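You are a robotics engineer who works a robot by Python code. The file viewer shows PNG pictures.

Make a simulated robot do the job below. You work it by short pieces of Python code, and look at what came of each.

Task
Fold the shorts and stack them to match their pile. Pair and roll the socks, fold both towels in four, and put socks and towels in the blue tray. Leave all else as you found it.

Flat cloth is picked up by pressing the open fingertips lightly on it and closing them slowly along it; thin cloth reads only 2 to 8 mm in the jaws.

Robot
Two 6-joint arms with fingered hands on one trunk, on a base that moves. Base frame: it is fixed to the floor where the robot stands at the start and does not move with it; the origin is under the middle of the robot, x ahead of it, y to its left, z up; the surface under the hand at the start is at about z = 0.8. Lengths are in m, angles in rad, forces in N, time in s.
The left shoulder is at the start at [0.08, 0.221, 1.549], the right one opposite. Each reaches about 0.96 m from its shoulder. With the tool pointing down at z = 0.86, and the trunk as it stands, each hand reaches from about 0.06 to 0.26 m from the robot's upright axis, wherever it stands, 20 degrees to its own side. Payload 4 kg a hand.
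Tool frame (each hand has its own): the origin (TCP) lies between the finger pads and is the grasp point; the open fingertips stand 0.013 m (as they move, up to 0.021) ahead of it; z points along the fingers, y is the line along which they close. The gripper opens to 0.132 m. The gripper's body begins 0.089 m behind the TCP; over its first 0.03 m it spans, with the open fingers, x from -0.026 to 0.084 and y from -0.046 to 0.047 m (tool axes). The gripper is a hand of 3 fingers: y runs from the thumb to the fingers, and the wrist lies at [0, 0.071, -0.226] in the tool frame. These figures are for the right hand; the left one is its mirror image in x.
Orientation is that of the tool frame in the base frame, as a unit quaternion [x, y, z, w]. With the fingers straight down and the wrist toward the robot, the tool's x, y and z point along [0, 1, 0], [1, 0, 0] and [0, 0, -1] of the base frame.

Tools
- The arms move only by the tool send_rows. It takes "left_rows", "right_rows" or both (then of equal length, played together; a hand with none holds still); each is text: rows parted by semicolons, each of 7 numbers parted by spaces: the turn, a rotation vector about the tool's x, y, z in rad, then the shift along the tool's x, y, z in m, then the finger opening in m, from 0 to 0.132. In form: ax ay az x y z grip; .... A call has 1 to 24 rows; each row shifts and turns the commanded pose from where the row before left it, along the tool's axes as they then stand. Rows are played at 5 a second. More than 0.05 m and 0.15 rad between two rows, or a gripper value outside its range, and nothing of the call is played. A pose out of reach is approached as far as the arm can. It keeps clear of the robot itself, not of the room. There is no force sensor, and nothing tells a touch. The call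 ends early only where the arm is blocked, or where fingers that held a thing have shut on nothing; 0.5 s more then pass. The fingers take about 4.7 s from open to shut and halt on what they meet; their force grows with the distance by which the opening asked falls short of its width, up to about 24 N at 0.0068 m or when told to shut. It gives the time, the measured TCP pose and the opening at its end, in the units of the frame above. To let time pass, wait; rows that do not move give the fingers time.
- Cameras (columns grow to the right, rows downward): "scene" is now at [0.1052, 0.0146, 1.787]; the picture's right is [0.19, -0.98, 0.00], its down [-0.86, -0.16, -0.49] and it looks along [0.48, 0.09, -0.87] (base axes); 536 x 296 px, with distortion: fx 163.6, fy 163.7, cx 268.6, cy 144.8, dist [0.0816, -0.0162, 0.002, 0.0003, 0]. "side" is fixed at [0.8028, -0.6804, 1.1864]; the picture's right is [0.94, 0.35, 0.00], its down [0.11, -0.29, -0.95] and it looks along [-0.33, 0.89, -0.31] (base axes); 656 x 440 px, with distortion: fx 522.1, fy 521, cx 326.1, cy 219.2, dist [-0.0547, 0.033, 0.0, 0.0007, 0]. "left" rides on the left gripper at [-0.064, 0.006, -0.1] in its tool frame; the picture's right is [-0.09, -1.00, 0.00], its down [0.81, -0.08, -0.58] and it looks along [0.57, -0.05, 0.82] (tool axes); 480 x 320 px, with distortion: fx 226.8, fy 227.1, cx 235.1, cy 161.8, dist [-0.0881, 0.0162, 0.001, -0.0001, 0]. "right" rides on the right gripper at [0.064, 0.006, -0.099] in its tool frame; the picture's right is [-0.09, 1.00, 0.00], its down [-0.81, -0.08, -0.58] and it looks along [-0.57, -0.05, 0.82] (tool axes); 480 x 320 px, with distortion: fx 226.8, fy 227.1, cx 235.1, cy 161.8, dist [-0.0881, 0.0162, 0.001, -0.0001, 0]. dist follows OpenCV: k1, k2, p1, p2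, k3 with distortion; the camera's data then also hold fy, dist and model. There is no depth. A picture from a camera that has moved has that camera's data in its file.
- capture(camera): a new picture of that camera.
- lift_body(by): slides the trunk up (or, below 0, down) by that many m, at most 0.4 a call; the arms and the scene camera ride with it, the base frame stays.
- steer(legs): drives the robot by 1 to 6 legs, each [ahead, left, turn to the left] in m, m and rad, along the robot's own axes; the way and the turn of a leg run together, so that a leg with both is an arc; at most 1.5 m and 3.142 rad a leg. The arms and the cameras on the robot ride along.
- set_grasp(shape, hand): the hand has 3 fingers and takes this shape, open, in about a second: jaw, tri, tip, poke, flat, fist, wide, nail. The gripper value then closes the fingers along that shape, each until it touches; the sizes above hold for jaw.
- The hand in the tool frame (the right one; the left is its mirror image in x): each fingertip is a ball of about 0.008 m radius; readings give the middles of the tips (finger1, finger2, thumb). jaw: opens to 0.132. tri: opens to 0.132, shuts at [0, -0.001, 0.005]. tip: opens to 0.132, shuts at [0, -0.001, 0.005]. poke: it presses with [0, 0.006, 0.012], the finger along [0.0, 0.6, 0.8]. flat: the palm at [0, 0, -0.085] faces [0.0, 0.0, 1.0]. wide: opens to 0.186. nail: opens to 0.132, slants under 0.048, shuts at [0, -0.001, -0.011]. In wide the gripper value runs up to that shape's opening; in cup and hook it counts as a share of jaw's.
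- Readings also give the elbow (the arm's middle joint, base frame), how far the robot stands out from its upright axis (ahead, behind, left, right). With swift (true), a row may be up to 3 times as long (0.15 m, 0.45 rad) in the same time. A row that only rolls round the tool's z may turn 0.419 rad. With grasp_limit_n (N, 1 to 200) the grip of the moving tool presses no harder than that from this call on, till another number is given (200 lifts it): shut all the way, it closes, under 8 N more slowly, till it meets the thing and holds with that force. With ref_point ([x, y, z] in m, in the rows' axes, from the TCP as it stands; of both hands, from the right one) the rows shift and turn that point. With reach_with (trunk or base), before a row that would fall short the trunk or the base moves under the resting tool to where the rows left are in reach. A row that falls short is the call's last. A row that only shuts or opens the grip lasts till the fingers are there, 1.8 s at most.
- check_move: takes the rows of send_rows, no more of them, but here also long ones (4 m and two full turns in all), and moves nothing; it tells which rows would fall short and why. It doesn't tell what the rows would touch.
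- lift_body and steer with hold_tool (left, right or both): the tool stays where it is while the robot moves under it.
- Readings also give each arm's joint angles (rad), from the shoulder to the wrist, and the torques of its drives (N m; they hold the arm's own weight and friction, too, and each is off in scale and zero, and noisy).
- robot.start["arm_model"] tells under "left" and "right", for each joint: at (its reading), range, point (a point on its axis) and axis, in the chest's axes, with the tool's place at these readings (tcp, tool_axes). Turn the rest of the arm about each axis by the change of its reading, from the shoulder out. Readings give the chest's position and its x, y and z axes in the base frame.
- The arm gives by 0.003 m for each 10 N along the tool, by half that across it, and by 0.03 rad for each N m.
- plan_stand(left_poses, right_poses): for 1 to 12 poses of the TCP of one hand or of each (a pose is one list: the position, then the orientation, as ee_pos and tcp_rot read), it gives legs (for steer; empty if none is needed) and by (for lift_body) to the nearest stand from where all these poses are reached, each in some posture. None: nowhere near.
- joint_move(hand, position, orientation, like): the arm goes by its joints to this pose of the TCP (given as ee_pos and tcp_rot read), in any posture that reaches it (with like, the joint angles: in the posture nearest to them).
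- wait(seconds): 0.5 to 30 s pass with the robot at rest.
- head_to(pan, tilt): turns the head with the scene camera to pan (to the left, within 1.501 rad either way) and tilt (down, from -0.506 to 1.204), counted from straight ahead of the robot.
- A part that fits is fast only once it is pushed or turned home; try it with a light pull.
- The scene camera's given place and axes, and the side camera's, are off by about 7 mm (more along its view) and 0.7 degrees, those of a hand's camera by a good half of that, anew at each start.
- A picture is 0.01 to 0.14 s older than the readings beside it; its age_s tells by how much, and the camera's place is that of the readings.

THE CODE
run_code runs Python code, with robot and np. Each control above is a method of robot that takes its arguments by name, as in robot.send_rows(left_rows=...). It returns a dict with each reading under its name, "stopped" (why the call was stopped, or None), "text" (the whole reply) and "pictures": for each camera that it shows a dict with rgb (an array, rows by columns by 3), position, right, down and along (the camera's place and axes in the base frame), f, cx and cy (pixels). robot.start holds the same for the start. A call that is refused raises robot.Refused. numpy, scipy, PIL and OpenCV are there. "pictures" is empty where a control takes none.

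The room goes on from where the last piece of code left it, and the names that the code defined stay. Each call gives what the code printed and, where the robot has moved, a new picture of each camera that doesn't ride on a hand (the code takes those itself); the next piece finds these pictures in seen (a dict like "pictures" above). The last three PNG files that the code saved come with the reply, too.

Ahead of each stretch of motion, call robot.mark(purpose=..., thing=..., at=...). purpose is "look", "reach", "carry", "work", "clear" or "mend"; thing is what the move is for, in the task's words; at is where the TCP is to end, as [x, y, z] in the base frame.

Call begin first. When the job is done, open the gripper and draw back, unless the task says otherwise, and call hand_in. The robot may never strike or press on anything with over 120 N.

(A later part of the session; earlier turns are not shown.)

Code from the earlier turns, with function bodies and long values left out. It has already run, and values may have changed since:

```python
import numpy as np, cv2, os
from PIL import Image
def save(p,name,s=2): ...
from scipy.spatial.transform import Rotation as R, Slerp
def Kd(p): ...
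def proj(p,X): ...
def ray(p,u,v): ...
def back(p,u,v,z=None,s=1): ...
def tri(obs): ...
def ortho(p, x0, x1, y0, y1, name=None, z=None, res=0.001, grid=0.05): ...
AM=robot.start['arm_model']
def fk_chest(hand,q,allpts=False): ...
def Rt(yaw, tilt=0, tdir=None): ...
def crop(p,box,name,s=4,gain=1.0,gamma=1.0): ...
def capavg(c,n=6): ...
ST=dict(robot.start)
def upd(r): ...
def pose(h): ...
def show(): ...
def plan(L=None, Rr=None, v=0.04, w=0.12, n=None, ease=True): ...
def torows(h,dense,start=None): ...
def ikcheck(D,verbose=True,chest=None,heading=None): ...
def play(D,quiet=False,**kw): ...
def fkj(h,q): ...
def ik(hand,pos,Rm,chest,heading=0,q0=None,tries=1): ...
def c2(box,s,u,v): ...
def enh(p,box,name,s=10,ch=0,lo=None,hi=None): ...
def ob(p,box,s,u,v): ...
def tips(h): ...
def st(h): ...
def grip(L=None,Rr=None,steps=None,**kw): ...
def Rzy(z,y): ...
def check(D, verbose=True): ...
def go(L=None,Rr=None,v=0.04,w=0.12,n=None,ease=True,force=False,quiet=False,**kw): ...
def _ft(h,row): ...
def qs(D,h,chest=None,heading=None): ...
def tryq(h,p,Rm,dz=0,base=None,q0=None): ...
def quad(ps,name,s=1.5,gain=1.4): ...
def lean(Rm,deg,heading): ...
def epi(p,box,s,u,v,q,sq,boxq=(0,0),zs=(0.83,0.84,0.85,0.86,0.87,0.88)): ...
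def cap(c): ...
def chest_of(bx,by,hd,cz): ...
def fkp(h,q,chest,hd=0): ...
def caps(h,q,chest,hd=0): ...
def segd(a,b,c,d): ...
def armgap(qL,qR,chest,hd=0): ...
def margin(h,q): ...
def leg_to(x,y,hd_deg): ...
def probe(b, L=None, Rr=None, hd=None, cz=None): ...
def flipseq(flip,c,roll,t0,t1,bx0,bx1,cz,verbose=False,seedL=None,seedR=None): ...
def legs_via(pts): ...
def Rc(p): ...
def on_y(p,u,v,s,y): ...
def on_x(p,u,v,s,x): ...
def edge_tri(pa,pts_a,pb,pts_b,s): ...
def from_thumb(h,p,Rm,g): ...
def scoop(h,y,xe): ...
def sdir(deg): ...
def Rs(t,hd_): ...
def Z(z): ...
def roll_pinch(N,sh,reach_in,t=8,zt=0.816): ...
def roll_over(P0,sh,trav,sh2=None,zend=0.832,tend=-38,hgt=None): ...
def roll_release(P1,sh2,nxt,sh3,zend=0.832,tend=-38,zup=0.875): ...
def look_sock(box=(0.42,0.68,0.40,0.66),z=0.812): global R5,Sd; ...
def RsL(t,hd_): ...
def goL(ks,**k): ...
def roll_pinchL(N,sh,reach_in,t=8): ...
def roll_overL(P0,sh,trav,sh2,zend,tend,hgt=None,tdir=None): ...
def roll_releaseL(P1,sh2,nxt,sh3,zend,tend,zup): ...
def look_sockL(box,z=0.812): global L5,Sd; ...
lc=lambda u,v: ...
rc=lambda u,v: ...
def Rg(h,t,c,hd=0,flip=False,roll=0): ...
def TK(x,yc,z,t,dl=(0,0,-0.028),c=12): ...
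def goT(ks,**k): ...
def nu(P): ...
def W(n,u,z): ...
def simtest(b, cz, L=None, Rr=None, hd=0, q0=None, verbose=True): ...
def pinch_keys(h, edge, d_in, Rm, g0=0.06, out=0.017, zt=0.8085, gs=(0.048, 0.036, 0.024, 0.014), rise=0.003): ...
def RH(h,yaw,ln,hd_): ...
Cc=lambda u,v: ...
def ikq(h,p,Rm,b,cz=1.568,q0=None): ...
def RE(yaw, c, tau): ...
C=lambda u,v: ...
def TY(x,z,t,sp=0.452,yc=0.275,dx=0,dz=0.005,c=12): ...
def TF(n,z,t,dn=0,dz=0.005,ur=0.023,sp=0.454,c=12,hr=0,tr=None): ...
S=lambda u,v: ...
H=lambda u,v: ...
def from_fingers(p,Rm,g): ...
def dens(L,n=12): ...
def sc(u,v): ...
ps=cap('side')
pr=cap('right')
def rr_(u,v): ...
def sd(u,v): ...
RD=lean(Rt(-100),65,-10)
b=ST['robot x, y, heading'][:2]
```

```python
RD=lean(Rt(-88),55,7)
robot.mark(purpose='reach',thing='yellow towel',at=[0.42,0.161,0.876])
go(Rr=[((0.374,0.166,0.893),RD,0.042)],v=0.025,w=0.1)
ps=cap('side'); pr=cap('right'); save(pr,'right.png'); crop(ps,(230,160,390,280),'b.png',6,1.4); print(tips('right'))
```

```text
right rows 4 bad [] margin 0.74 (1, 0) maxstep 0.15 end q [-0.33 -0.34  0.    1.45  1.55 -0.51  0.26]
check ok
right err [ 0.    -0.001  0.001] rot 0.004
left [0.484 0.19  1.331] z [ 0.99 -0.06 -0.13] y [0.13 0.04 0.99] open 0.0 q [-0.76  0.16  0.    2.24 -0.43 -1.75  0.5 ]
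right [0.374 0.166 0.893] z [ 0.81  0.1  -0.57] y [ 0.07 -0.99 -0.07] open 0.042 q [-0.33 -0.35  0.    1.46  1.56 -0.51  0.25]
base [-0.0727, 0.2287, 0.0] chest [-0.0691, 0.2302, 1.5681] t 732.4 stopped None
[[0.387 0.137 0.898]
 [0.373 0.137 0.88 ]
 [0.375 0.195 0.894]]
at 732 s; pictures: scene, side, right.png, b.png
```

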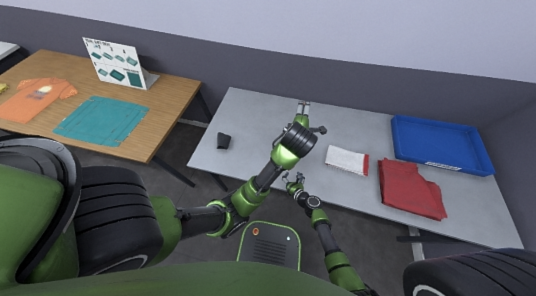

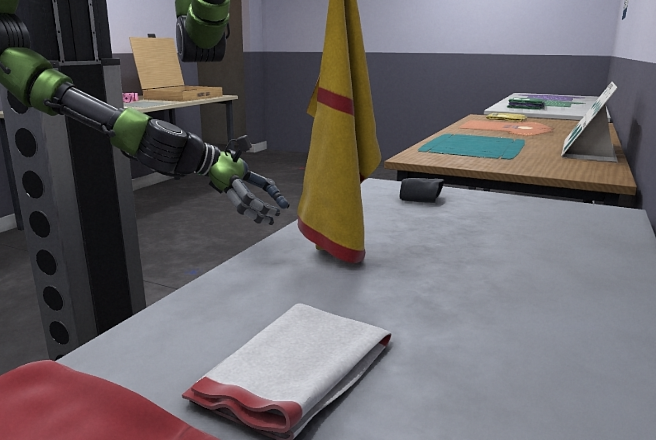

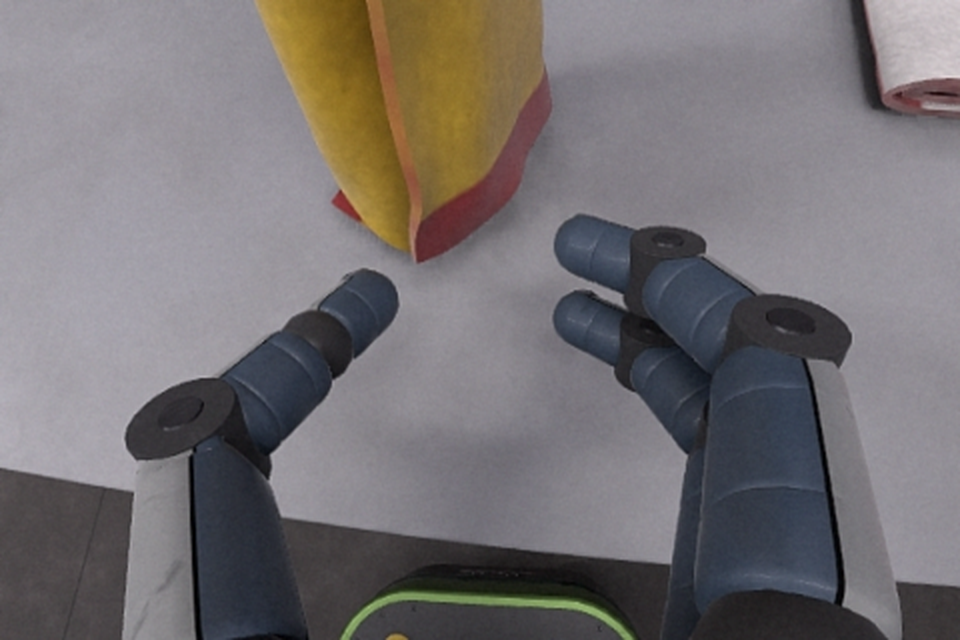

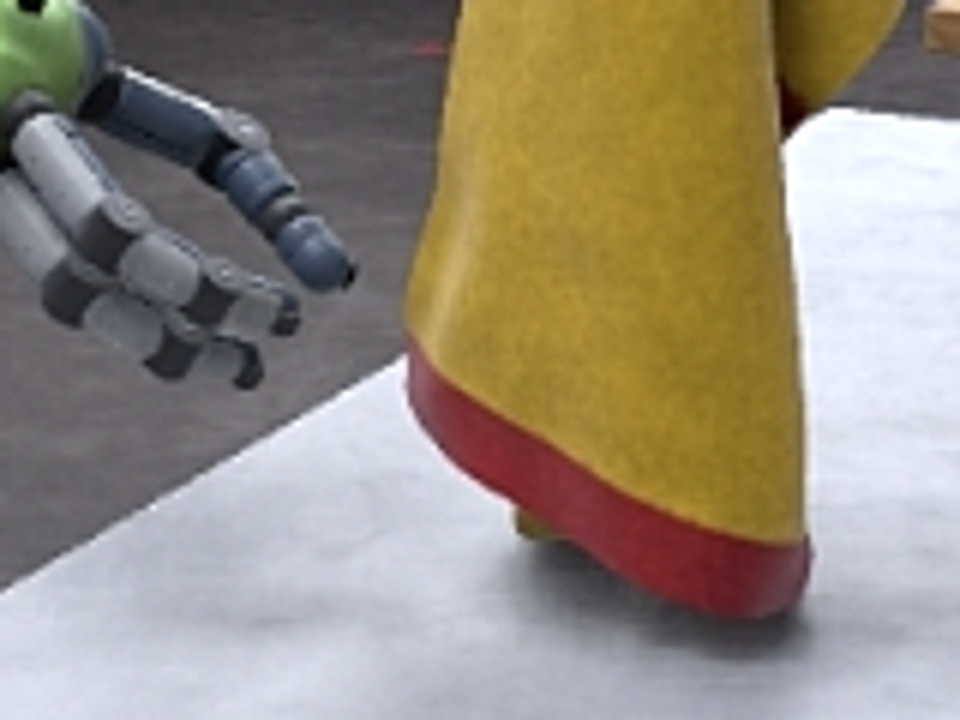

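```python
upd(robot.wait(seconds=3))
seq=[];seqs=[]
for i in range(4):
    upd(robot.wait(seconds=0.5)); seq.append(cap('right')); seqs.append(cap('side'))
ims=[np.clip(p['rgb'][20:180,130:290]*1.4,0,255).astype(np.uint8) for p in seq]
ims2=[np.clip(p['rgb'][130:290,240:400]*1.4,0,255).astype(np.uint8) for p in seqs]
im=np.vstack([np.hstack(ims),np.hstack(ims2)]); Image.fromarray(im).resize((640*2,320*2),Image.BICUBIC).save('a.png')
```

```text
at 737 s; pictures: scene, side, a.png
```

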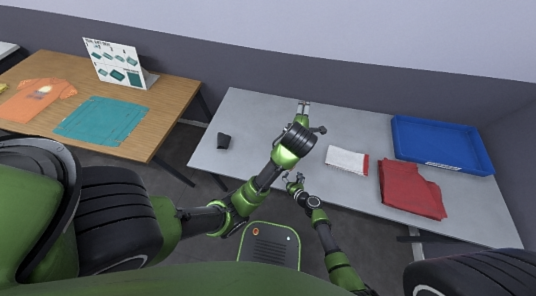

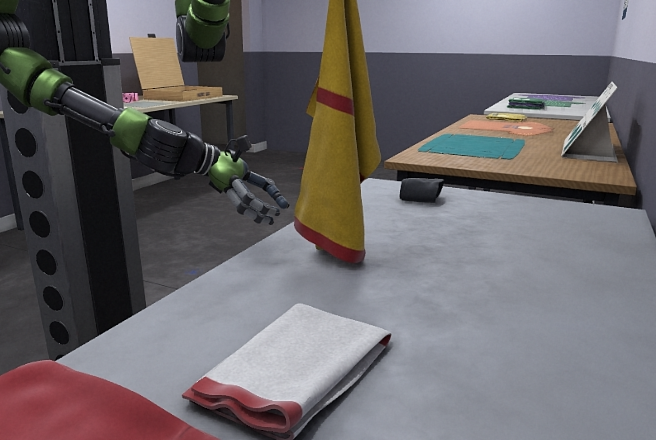

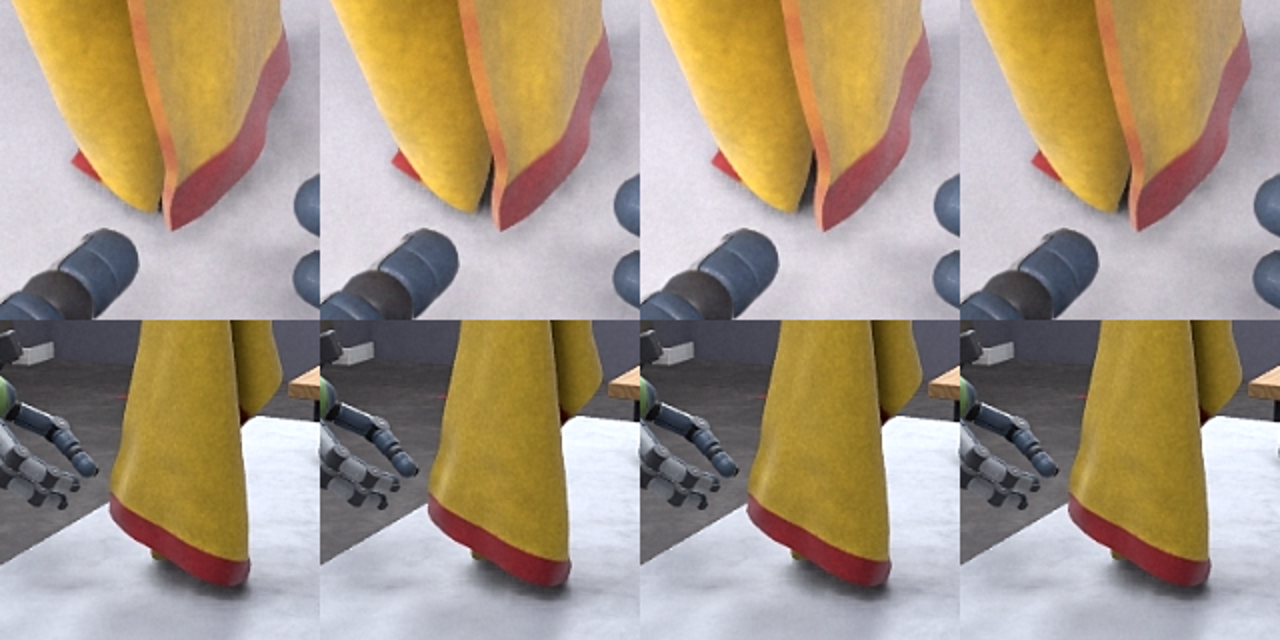

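```python
pr=seq[3]; ps=seqs[3]
print('D tip',tri([(pr,130+(1137-960)/2,20+231/2,1),(ps,240+(1069-960)/2,130+(512-320)/2,1)]))
print('band top',tri([(pr,130+(1140-960)/2,20+200/2,1),(ps,240+(1071-960)/2,130+(493-320)/2,1)]))
for u,v in ((1137,231),(1170,207),(1205,180),(1228,145)):
    print([back(pr,130+(u-960)/2,20+v/2,z).round(3) for z in (0.857,0.85,0.84)])
```

```text
D tip (array([0.401, 0.184, 0.854]), [0.0016, 0.0016])
band top (array([0.404, 0.18 , 0.874]), [0.0002, 0.0002])
[array([0.401, 0.184, 0.857]), array([0.405, 0.186, 0.85 ]), array([0.41 , 0.189, 0.84 ])]
[array([0.41 , 0.172, 0.857]), array([0.414, 0.174, 0.85 ]), array([0.42 , 0.175, 0.84 ])]
[array([0.421, 0.159, 0.857]), array([0.425, 0.16 , 0.85 ]), array([0.431, 0.161, 0.84 ])]
[array([0.436, 0.15 , 0.857]), array([0.441, 0.151, 0.85 ]), array([0.448, 0.151, 0.84 ])]
at 737 s; pictures: none, as the robot has not moved
```

```python
go(Rr=[((0.397,0.174,0.885),RD,0.042),((0.420,0.171,0.877),RD,0.038)],v=0.012,w=0.1)
pr0=cap('right')
grip(Rr=[0.028,0.018,0.008,0]); show()
ps=cap('side'); pr=cap('right'); quad([pr0,pr],'a.png',s=1.5); crop(ps,(230,160,390,280),'b.png',6,1.4); print(tips('right'))
```

```text
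right rows 6 bad [] margin 0.82 (1, 0) maxstep 0.03 end q [-0.29 -0.21  0.    1.29  1.57 -0.55  0.21]
check ok
right err [-0.  0.  0.] rot 0.004
left [0.484 0.19  1.331] z [ 0.99 -0.06 -0.13] y [0.13 0.04 0.99] open 0.0 q [-0.76  0.16  0.    2.24 -0.43 -1.75  0.5 ]
right [0.42  0.171 0.877] z [ 0.81  0.1  -0.57] y [ 0.07 -0.99 -0.07] open 0.0388 q [-0.29 -0.22  0.    1.31  1.58 -0.55  0.2 ]
base [-0.0727, 0.2287, 0.0] chest [-0.0689, 0.2302, 1.5681] t 739.2 stopped None
left [0.484 0.19  1.331] z [ 0.99 -0.06 -0.13] y [0.13 0.04 0.99] open 0.0 q [-0.76  0.16  0.    2.24 -0.43 -1.75  0.5 ]
right [0.42  0.171 0.877] z [ 0.81  0.1  -0.57] y [ 0.07 -0.99 -0.07] open 0.0112 q [-0.29 -0.22  0.    1.31  1.58 -0.55  0.2 ]
base [-0.0727, 0.2287, 0.0] chest [-0.069, 0.2302, 1.5681] t 741.6 stopped None
[[0.43  0.165 0.884]
 [0.414 0.166 0.866]
 [0.419 0.178 0.878]]
at 742 s; pictures: scene, side, a.png, b.png
```

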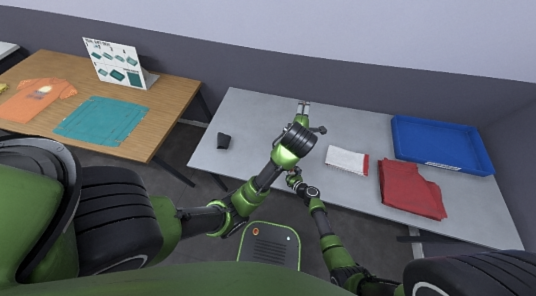

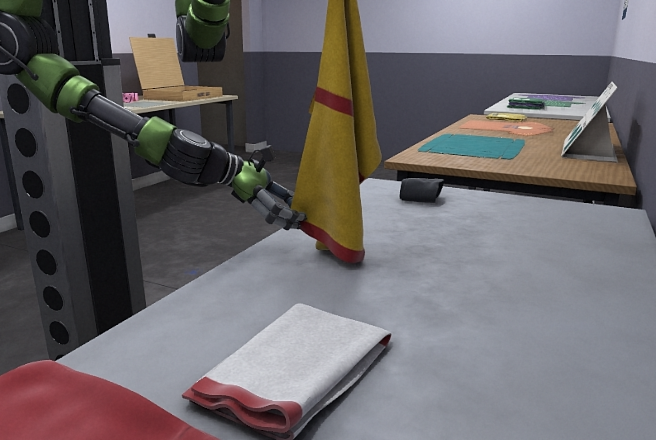

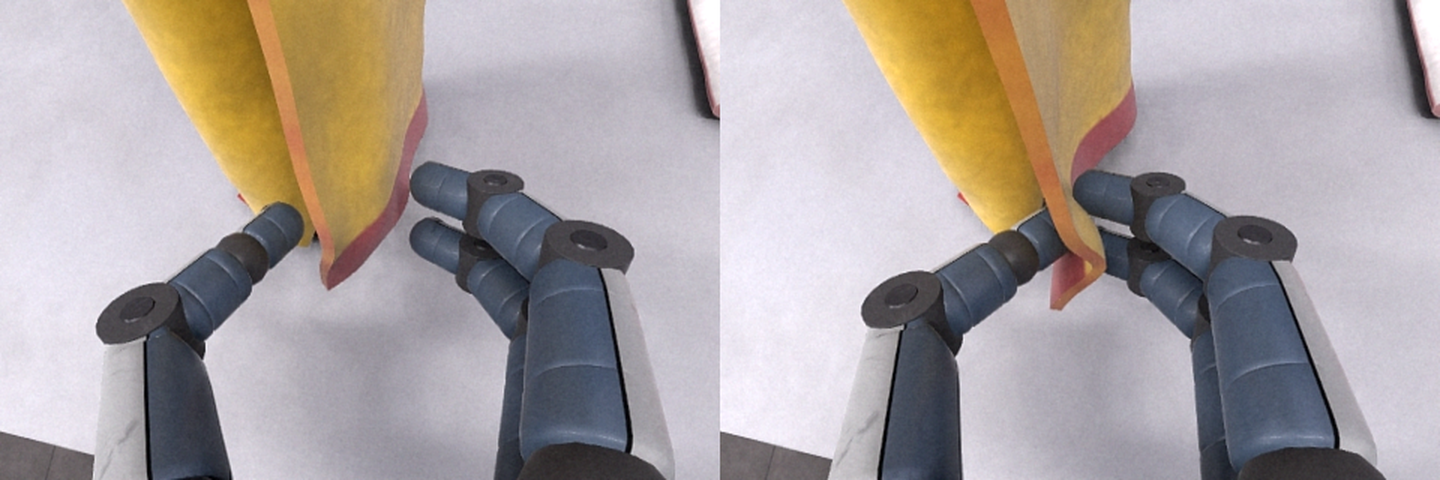

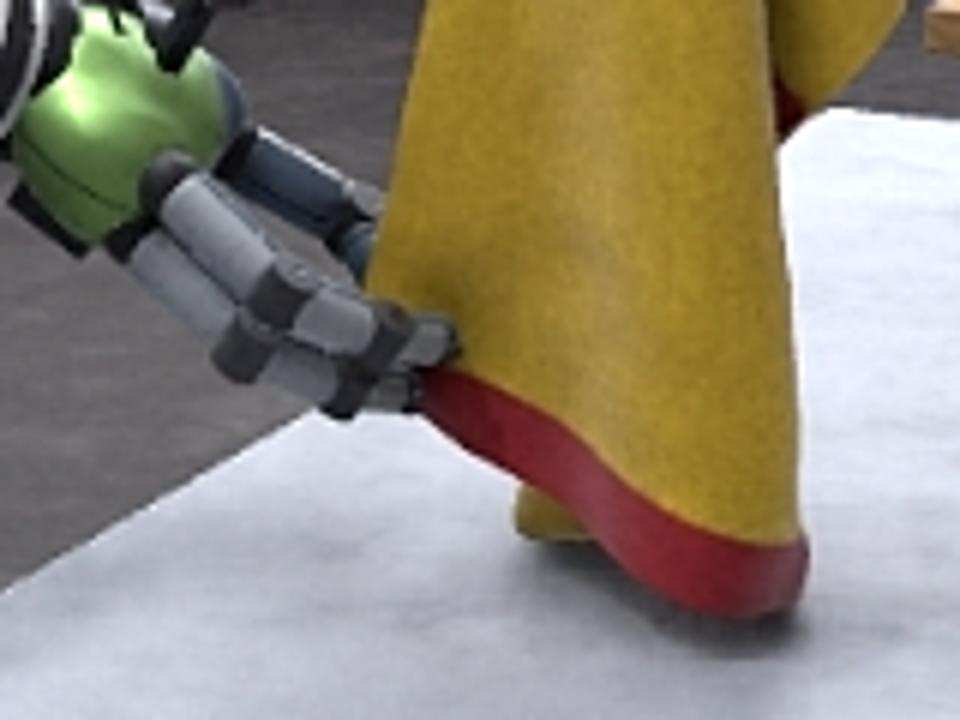

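```python
grip(Rr=[0]); print(ST['right_opening'] if 'right_opening' in ST else [k for k in ST if 'open' in k])
pL,mL=pose('left'); pR,mR=pose('right')
(aL,aR)=TY(0.44,1.15,60,sp=0.448,yc=0.26)
sL=Slerp([0,1],R.from_matrix([mL,aL[1]])); sR=Slerp([0,1],R.from_matrix([mR,aR[1]]))
c0=(pL+pR)/2; c1=(np.array(aL[0])+np.array(aR[0]))/2; d0=(pL-pR)/np.linalg.norm(pL-pR); d1=np.array([0,1,0.011])
L=[];Rr=[]
for s,hl in ((0.25,0.218),(0.5,0.212),(0.75,0.214),(1,0.224)):
    om=np.arccos(d0@d1); d=(np.sin((1-s)*om)*d0+np.sin(s*om)*d1)/np.sin(om); c=c0+(c1-c0)*s
    L.append((c+d*hl,sL(s).as_matrix(),0)); Rr.append((c-d*hl,sR(s).as_matrix(),0))
print(np.round([k[0] for k in L],3),np.round([k[0] for k in Rr],3))
robot.mark(purpose='work',thing='yellow towel',at=[0.44,0.036,1.15])
go(L=L,Rr=Rr,v=0.025,w=0.09)
upd(robot.wait(seconds=1.0))
pr=cap('right'); pl=cap('left'); quad([pl,pr],'a.png',s=1.5); ps=cap('side'); save(ps,'side.png')
```

```text
0.0112
[[0.477 0.289 1.313]
 [0.466 0.372 1.275]
 [0.454 0.438 1.221]
 [0.44  0.484 1.155]] [[0.421 0.111 0.919]
 [0.425 0.068 0.982]
 [0.432 0.042 1.06 ]
 [0.44  0.036 1.15 ]]
left rows 19 bad [] margin 0.12 (3, 8) maxstep 0.07 end q [ 0.28 -0.18  0.    2.25  0.25 -1.79 -0.35]
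right rows 19 bad [] margin 0.27 (5, 18) maxstep 0.15 end q [ 0.07 -0.21  0.    2.27  0.18 -1.73 -0.17]
check ok
left err [-0.     0.001  0.001] rot 0.001
right err [0.002 0.002 0.   ] rot 0.010
left [0.44  0.485 1.156] z [ 0.85 -0.21 -0.49] y [ 0.5  -0.    0.87] open 0.0 q [ 0.29 -0.19  0.    2.27  0.25 -1.79 -0.35]
right [0.442 0.038 1.15 ] z [ 0.84  0.21 -0.5 ] y [0.51 0.   0.86] open 0.01 q [ 0.06 -0.21  0.    2.28  0.18 -1.74 -0.17]
base [-0.0727, 0.2287, 0.0] chest [-0.0692, 0.2311, 1.5681] t 746.9 stopped None
at 748 s; pictures: scene, side, a.png, side.png
```

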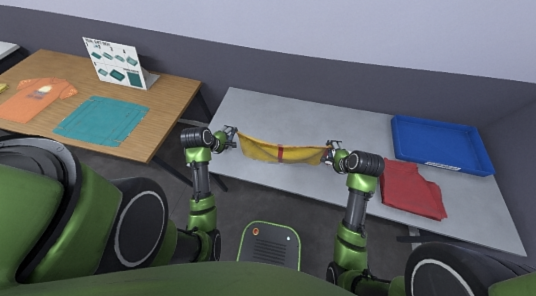

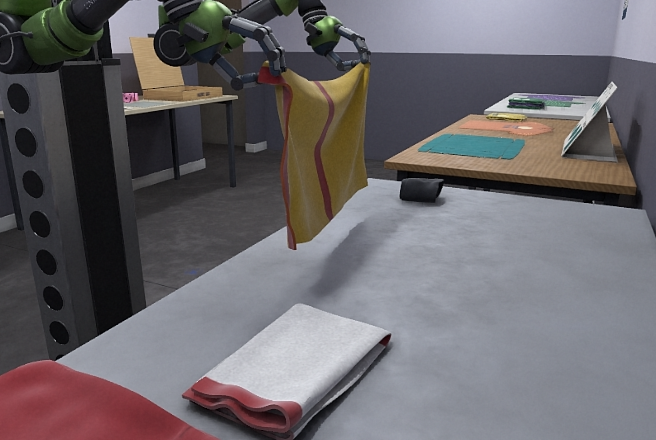

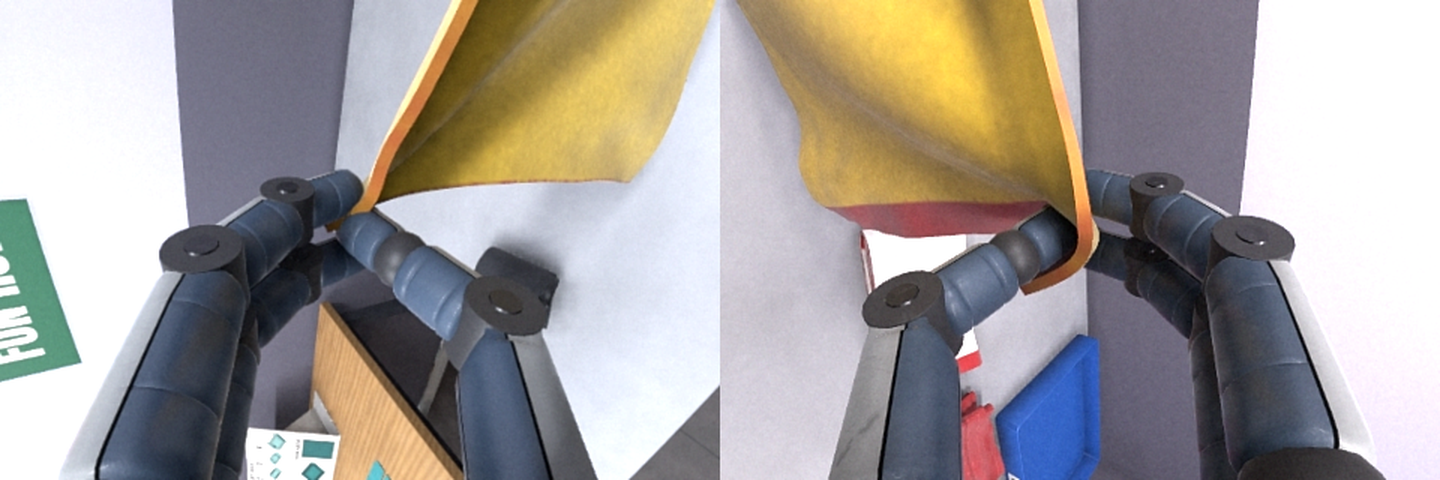

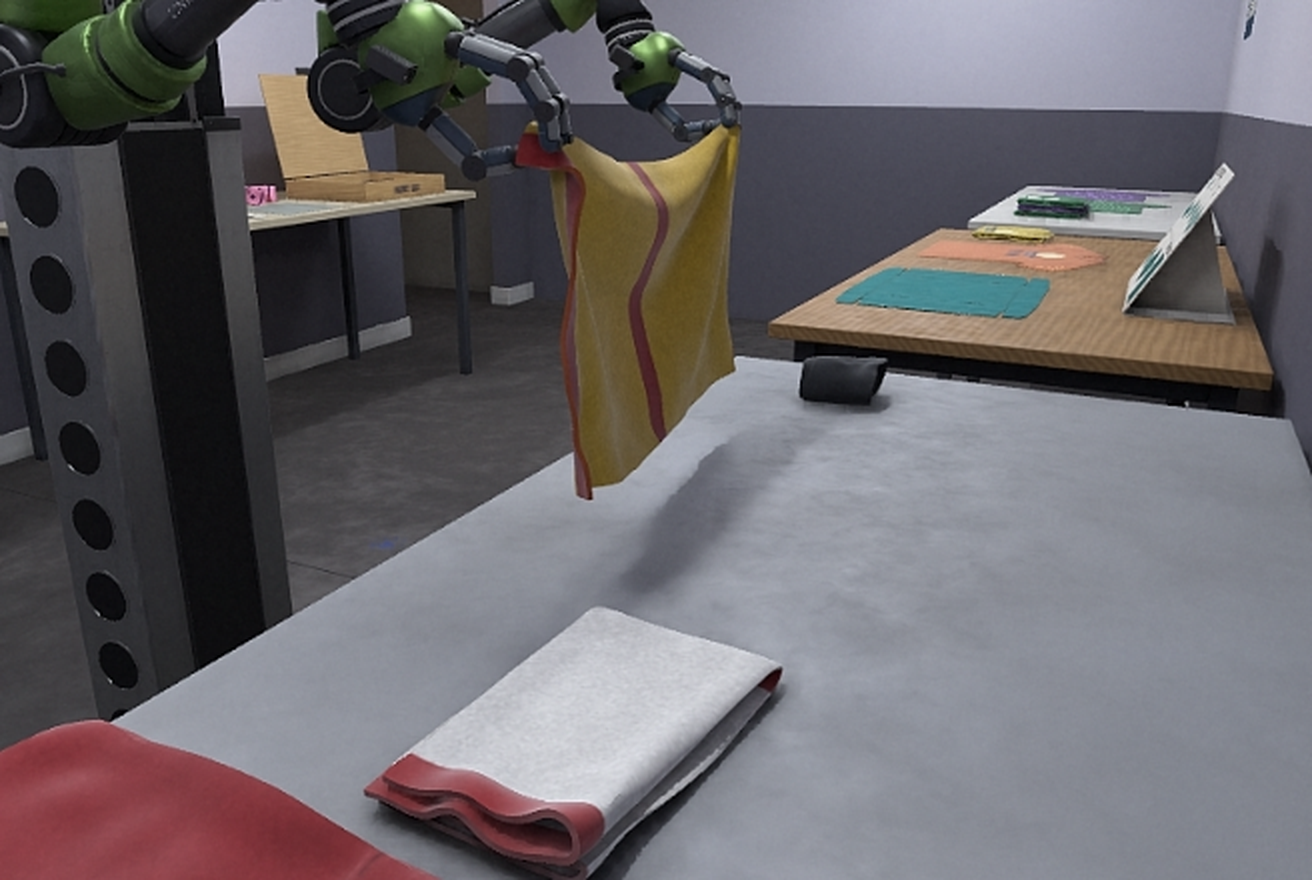

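```python
robot.mark(purpose='work',thing='yellow towel',at=[0.225,0.04,1.0])
r=upd(robot.steer(legs=legs_via([(-0.22,0.235,0)]))); show()
yc=(pose('left')[0][1]+pose('right')[0][1])/2; print(yc)
goT([TY(0.235,1.125,60,sp=0.453,yc=yc),TY(0.22,1.0,52,sp=0.454,yc=yc)],v=0.022)
ps=cap('side'); save(ps,'side.png'); pr=cap('right'); pl=cap('left'); quad([pl,pr],'a.png',s=1.5)
```

```text
left [0.3   0.493 1.154] z [ 0.85 -0.2  -0.49] y [ 0.5  -0.    0.87] open 0.0 q [ 0.28 -0.19  0.    2.27  0.25 -1.79 -0.35]
right [0.303 0.046 1.148] z [ 0.84  0.21 -0.5 ] y [0.51 0.   0.86] open 0.01 q [ 0.06 -0.21  0.    2.28  0.18 -1.74 -0.17]
base [-0.2145, 0.2355, 0.003] chest [-0.207, 0.2377, 1.568] t 750.1 stopped None
0.2697
left rows 11 bad [] margin 0.22 (5, 0) maxstep 0.07 end q [ 0.37 -0.39  0.    2.04  0.22 -1.53 -0.52]
right rows 11 bad [] margin 0.20 (3, 3) maxstep 0.08 end q [ 0.1  -0.43  0.    2.05  0.18 -1.44 -0.25]
check ok
left err [-0.004 -0.001  0.002] rot 0.004
right err [-0.004 -0.     0.002] rot 0.006
left [0.216 0.496 1.007] z [ 0.77 -0.21 -0.6 ] y [0.61 0.   0.79] open 0.0 q [ 0.37 -0.39  0.    2.05  0.22 -1.52 -0.52]
right [0.216 0.043 1.002] z [ 0.77  0.21 -0.6 ] y [0.61 0.   0.79] open 0.0084 q [ 0.1  -0.43  0.    2.06  0.18 -1.44 -0.26]
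base [-0.2145, 0.2355, 0.003] chest [-0.2147, 0.2377, 1.5681] t 753.5 stopped None
at 754 s; pictures: scene, side, side.png, a.png
```

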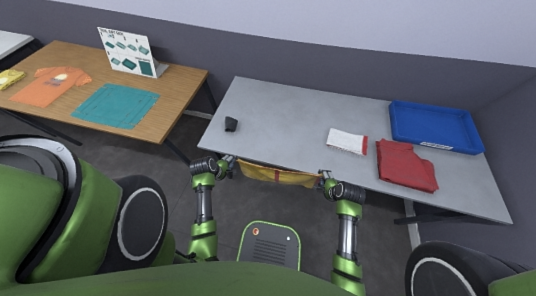

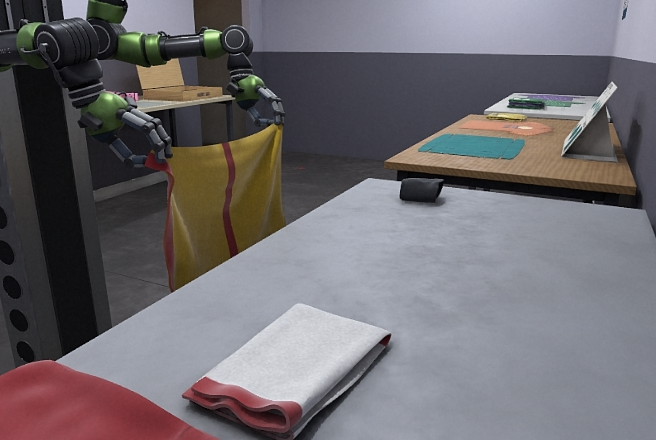

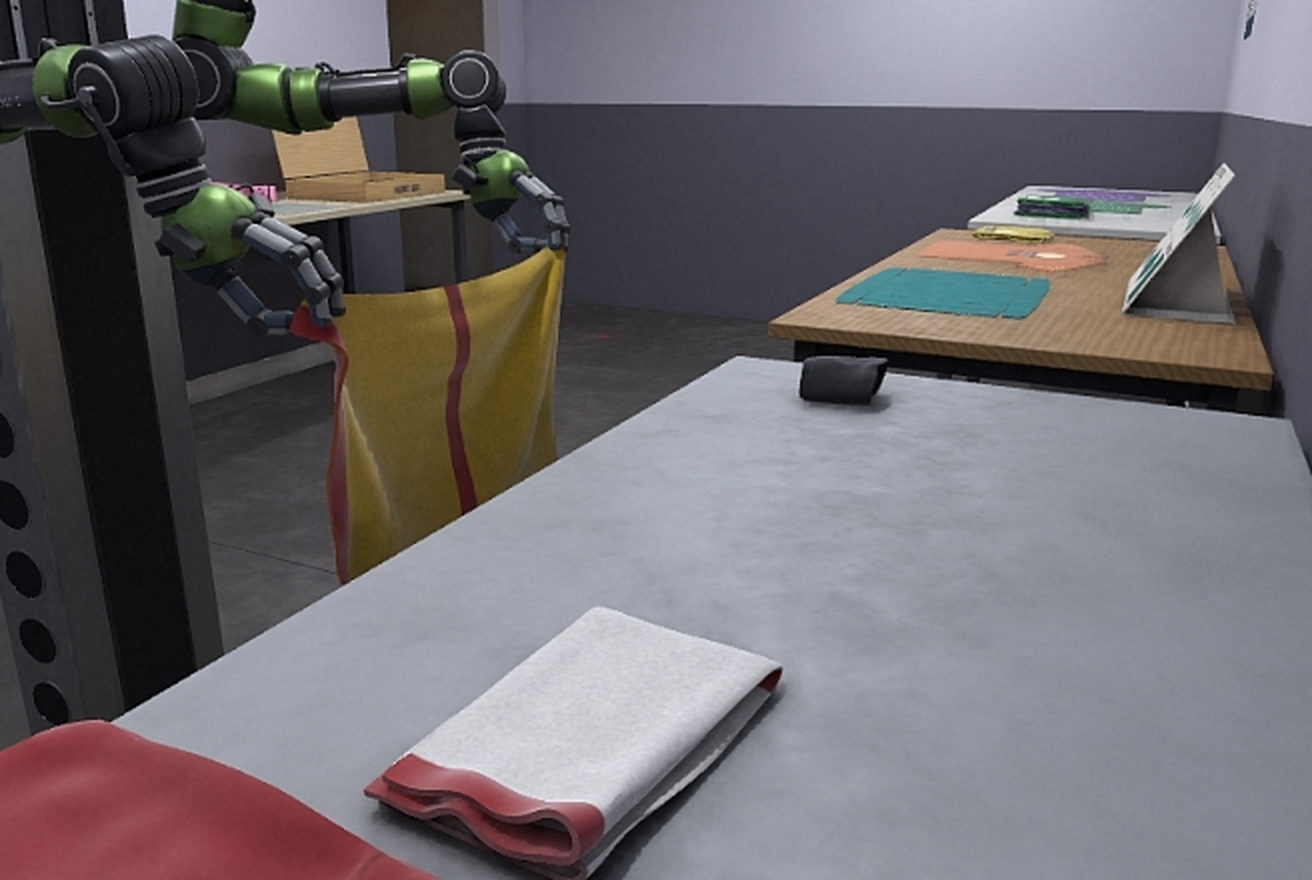

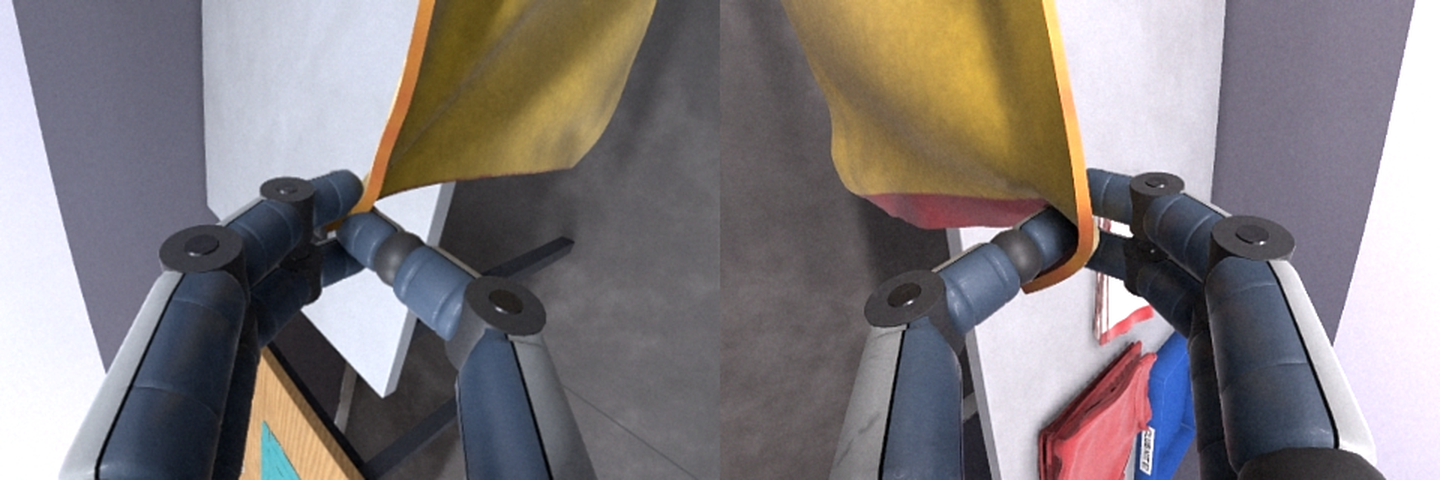

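```python
robot.mark(purpose='work',thing='yellow towel',at=[0.61,0.043,0.96])
goT([TY(0.30,0.99,52,sp=0.454,yc=yc),TY(0.37,0.985,52,sp=0.454,yc=yc),TY(0.43,0.975,52,sp=0.454,yc=yc)],v=0.02)
ps=cap('side'); save(ps,'side.png'); pr=cap('right'); pl=cap('left'); quad([pl,pr],'a.png',s=1.5)
```

```text
left rows 12 bad [] margin 0.48 (5, 0) maxstep 0.08 end q [ 0.19  0.18  0.    1.39  0.2  -1.42 -0.36]
right rows 12 bad [] margin 0.54 (3, 0) maxstep 0.08 end q [ 0.05  0.16  0.    1.41  0.17 -1.38 -0.21]
check ok
left err [0.    0.001 0.   ] rot 0.004
right err [-0.  0.  0.] rot 0.006
left [0.43  0.498 0.98 ] z [ 0.77 -0.21 -0.6 ] y [0.61 0.   0.79] open 0.0 q [ 0.2   0.16  0.    1.43  0.2  -1.42 -0.36]
right [0.43  0.043 0.975] z [ 0.77  0.21 -0.6 ] y [0.61 0.   0.79] open 0.0084 q [ 0.05  0.14  0.    1.44  0.17 -1.39 -0.22]
base [-0.2145, 0.2355, 0.003] chest [-0.2122, 0.2379, 1.5681] t 757.3 stopped None
at 758 s; pictures: scene, side, side.png, a.png
```

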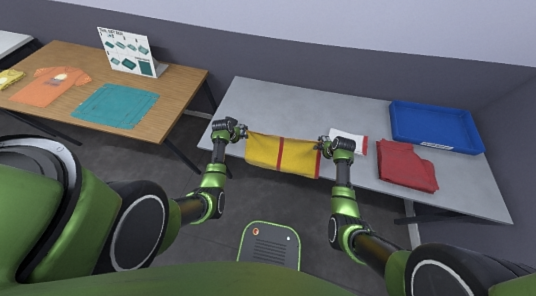

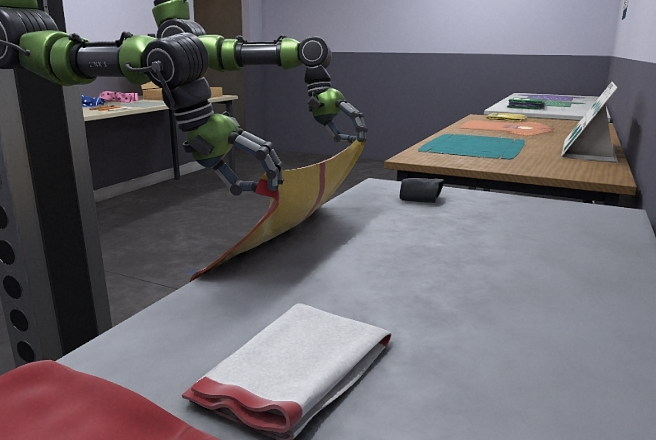

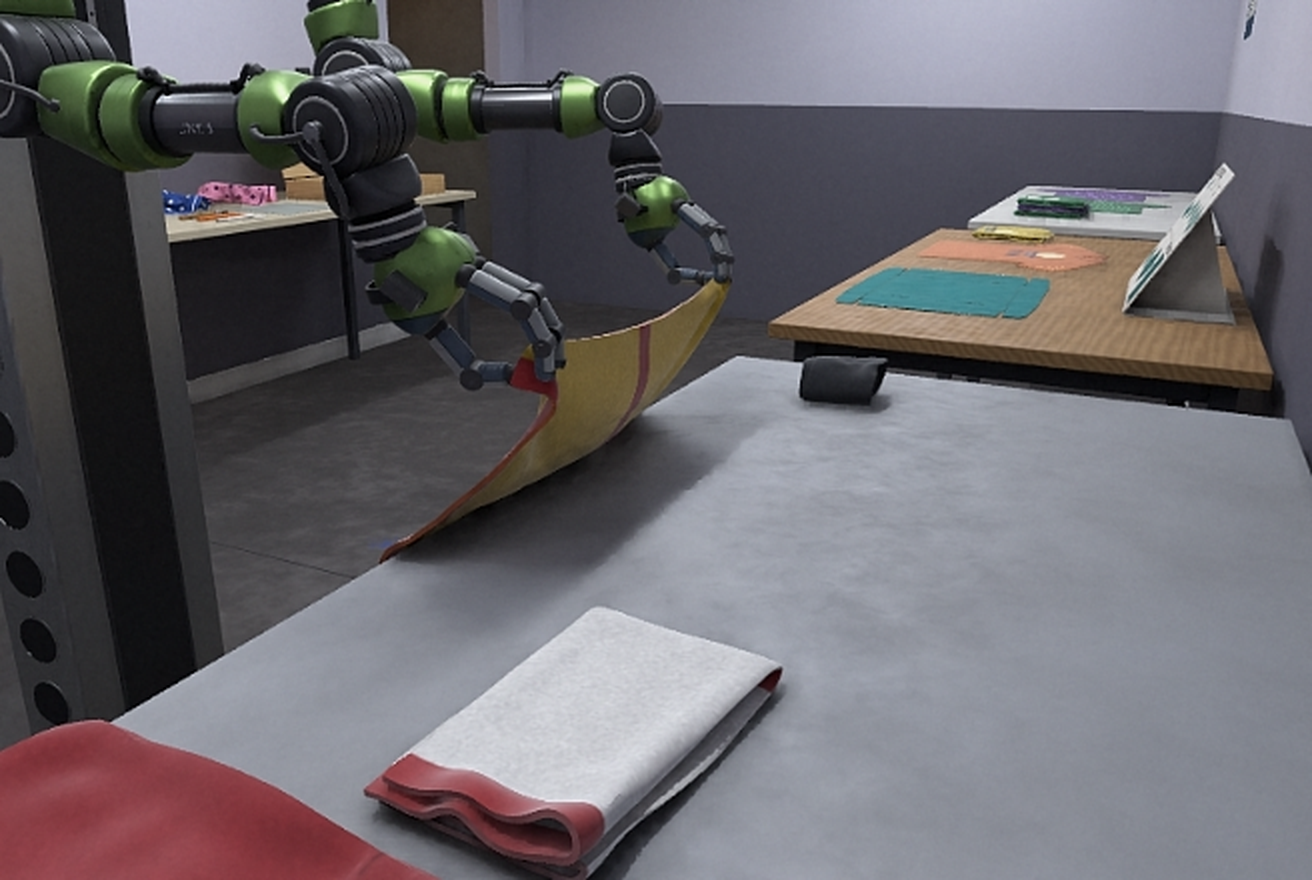

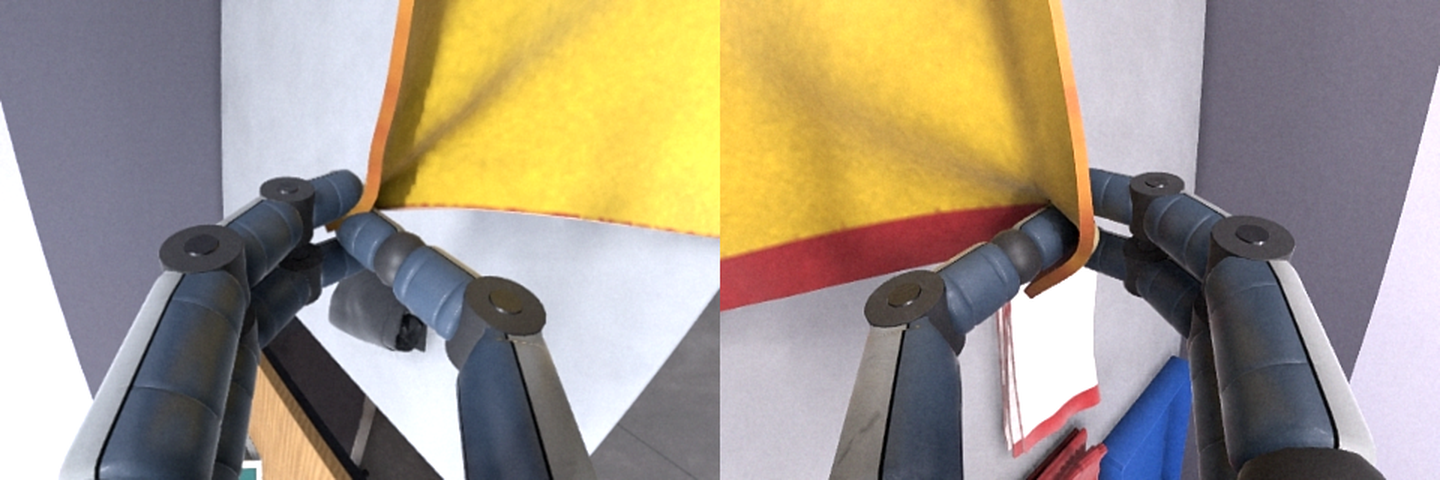

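```python
robot.mark(purpose='work',thing='yellow towel',at=[0.65,0.07,0.975])
r=upd(robot.steer(legs=legs_via([(0.01,0.26,0)]))); show()
ps=cap('side'); save(ps,'side.png'); pc=capavg('scene',4); crop(pc,(220,110,350,190),'a.png',9,1.2)
pr=cap('right'); pl=cap('left'); quad([pl,pr],'b.png',s=1.5,gain=1.1)
```

```text
left [0.651 0.519 0.979] z [ 0.77 -0.21 -0.6 ] y [ 0.61 -0.    0.79] open 0.0 q [ 0.2   0.17  0.    1.42  0.2  -1.42 -0.36]
right [0.648 0.065 0.974] z [ 0.77  0.21 -0.6 ] y [ 0.62 -0.    0.79] open 0.0084 q [ 0.05  0.14  0.    1.44  0.18 -1.39 -0.22]
base [0.0024, 0.2617, -0.004] chest [0.0078, 0.2618, 1.5681] t 760.4 stopped None
at 760 s; pictures: scene, side, side.png, a.png, b.png
```

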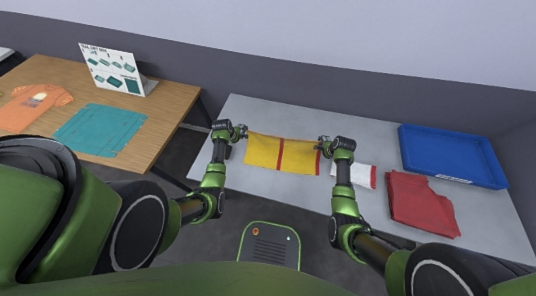

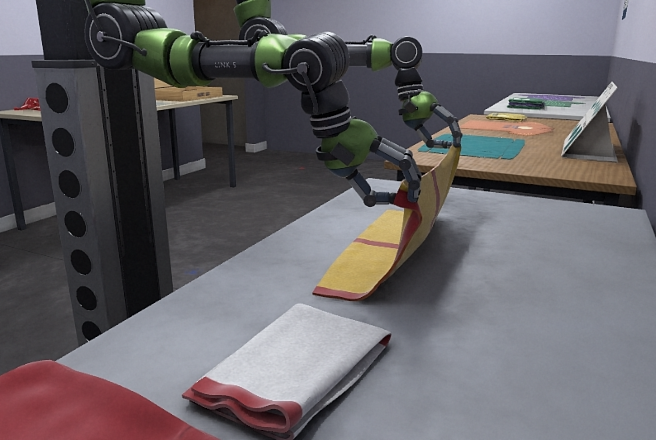

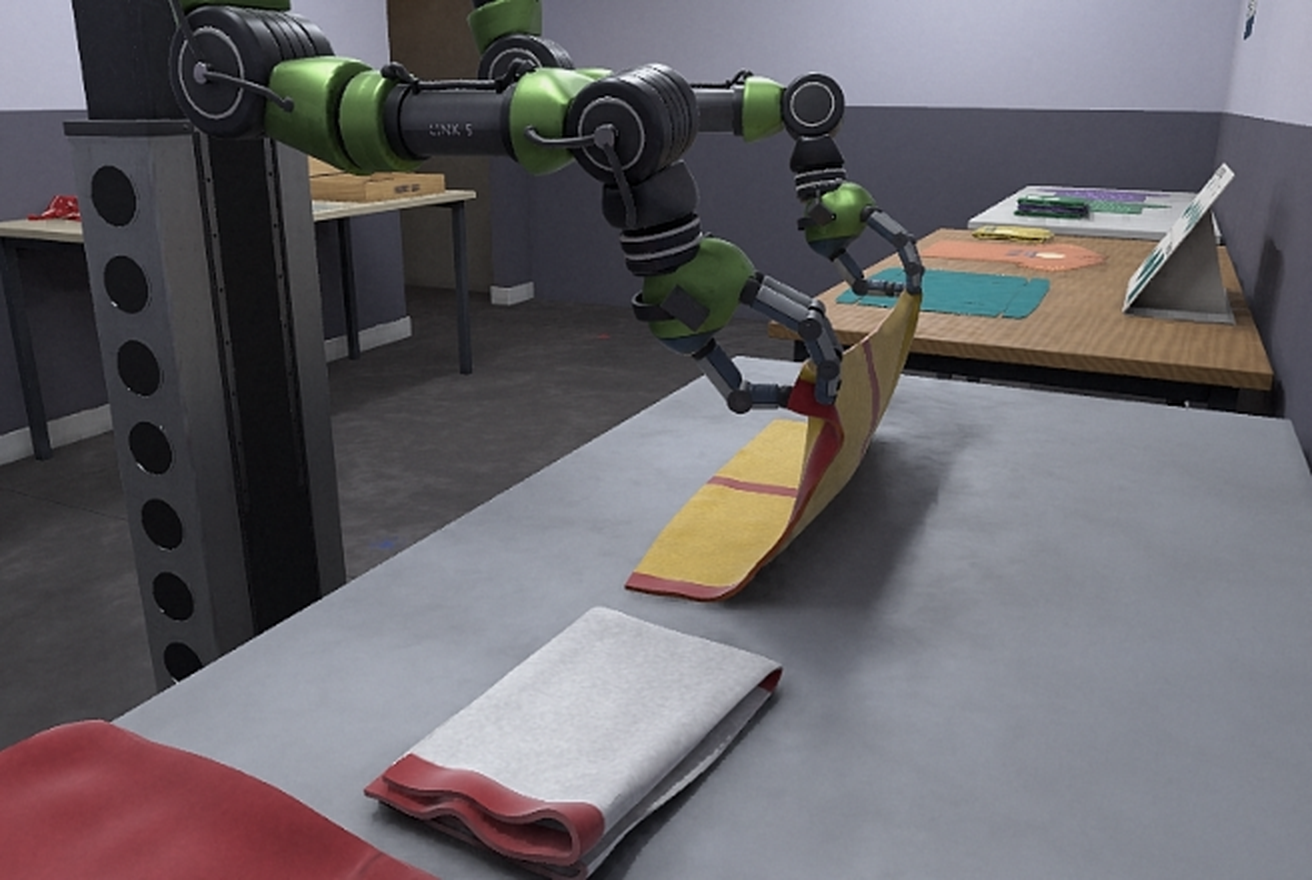

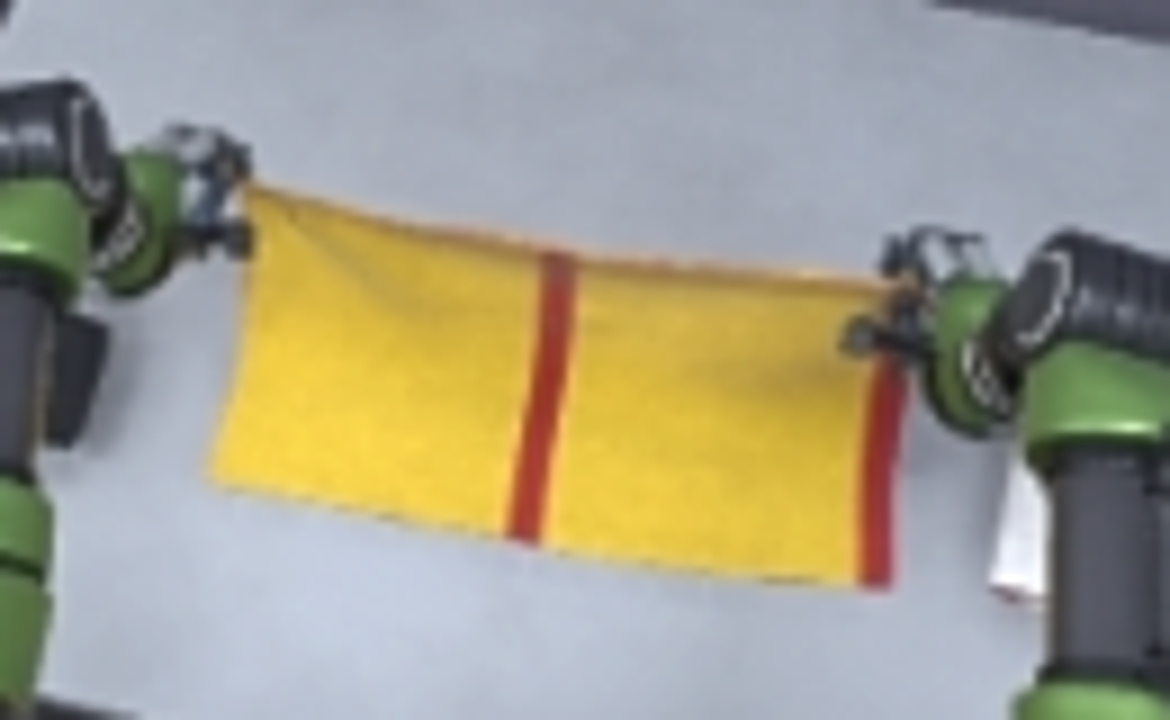

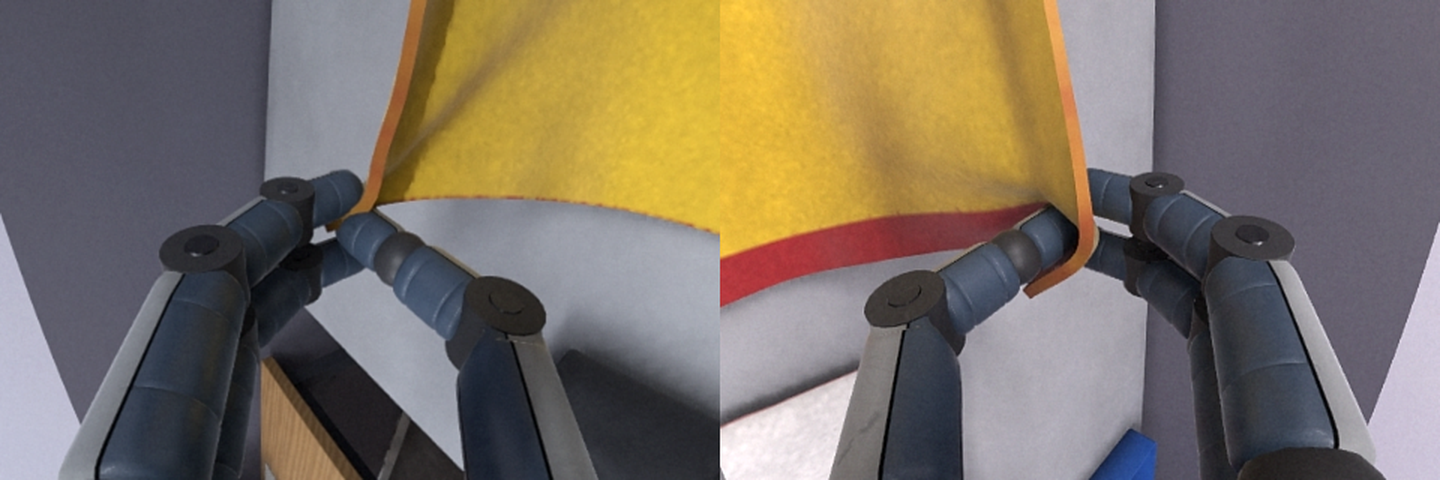

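```python
def sc(u,v): return (pc,220+(u+.5)/9-.5,110+(v+.5)/9-.5,1)
for nm,a,b in (('E',(890,588),(625,587)),('A',(207,481),(775,420)),('mid',(522,543),(709,482))):
    print(nm,tri([sc(*a),(ps,b[0],b[1],2)]), back(pc,sc(*a)[1],sc(*a)[2],0.804).round(3), back(ps,b[0]/2-.25,b[1]/2-.25,0.80).round(3))
for h in ('left','right'):
    p=pose(h)[0]; print(h,p,proj(pc,p),proj(ps,p))
crop(ps,(295,195,420,310),'a.png',8,1.3)
```

```text
E (array([0.503, 0.029, 0.801]), [0.0016, 0.0016]) [0.503 0.03  0.804] [0.501 0.028 0.8  ]
A (array([0.495, 0.525, 0.796]), [0.0005, 0.0005]) [0.491 0.522 0.804] [0.499 0.512 0.8  ]
mid (array([0.488, 0.288, 0.797]), [0.0008, 0.0008]) [0.487 0.288 0.804] [0.49 0.28 0.8 ]
left [0.651 0.519 0.979] [[245.913 128.209]] [[455.486 141.019]]
right [0.648 0.065 0.974] [[321.024 140.728]] [[410.954 193.646]]
at 760 s; pictures: a.png
```

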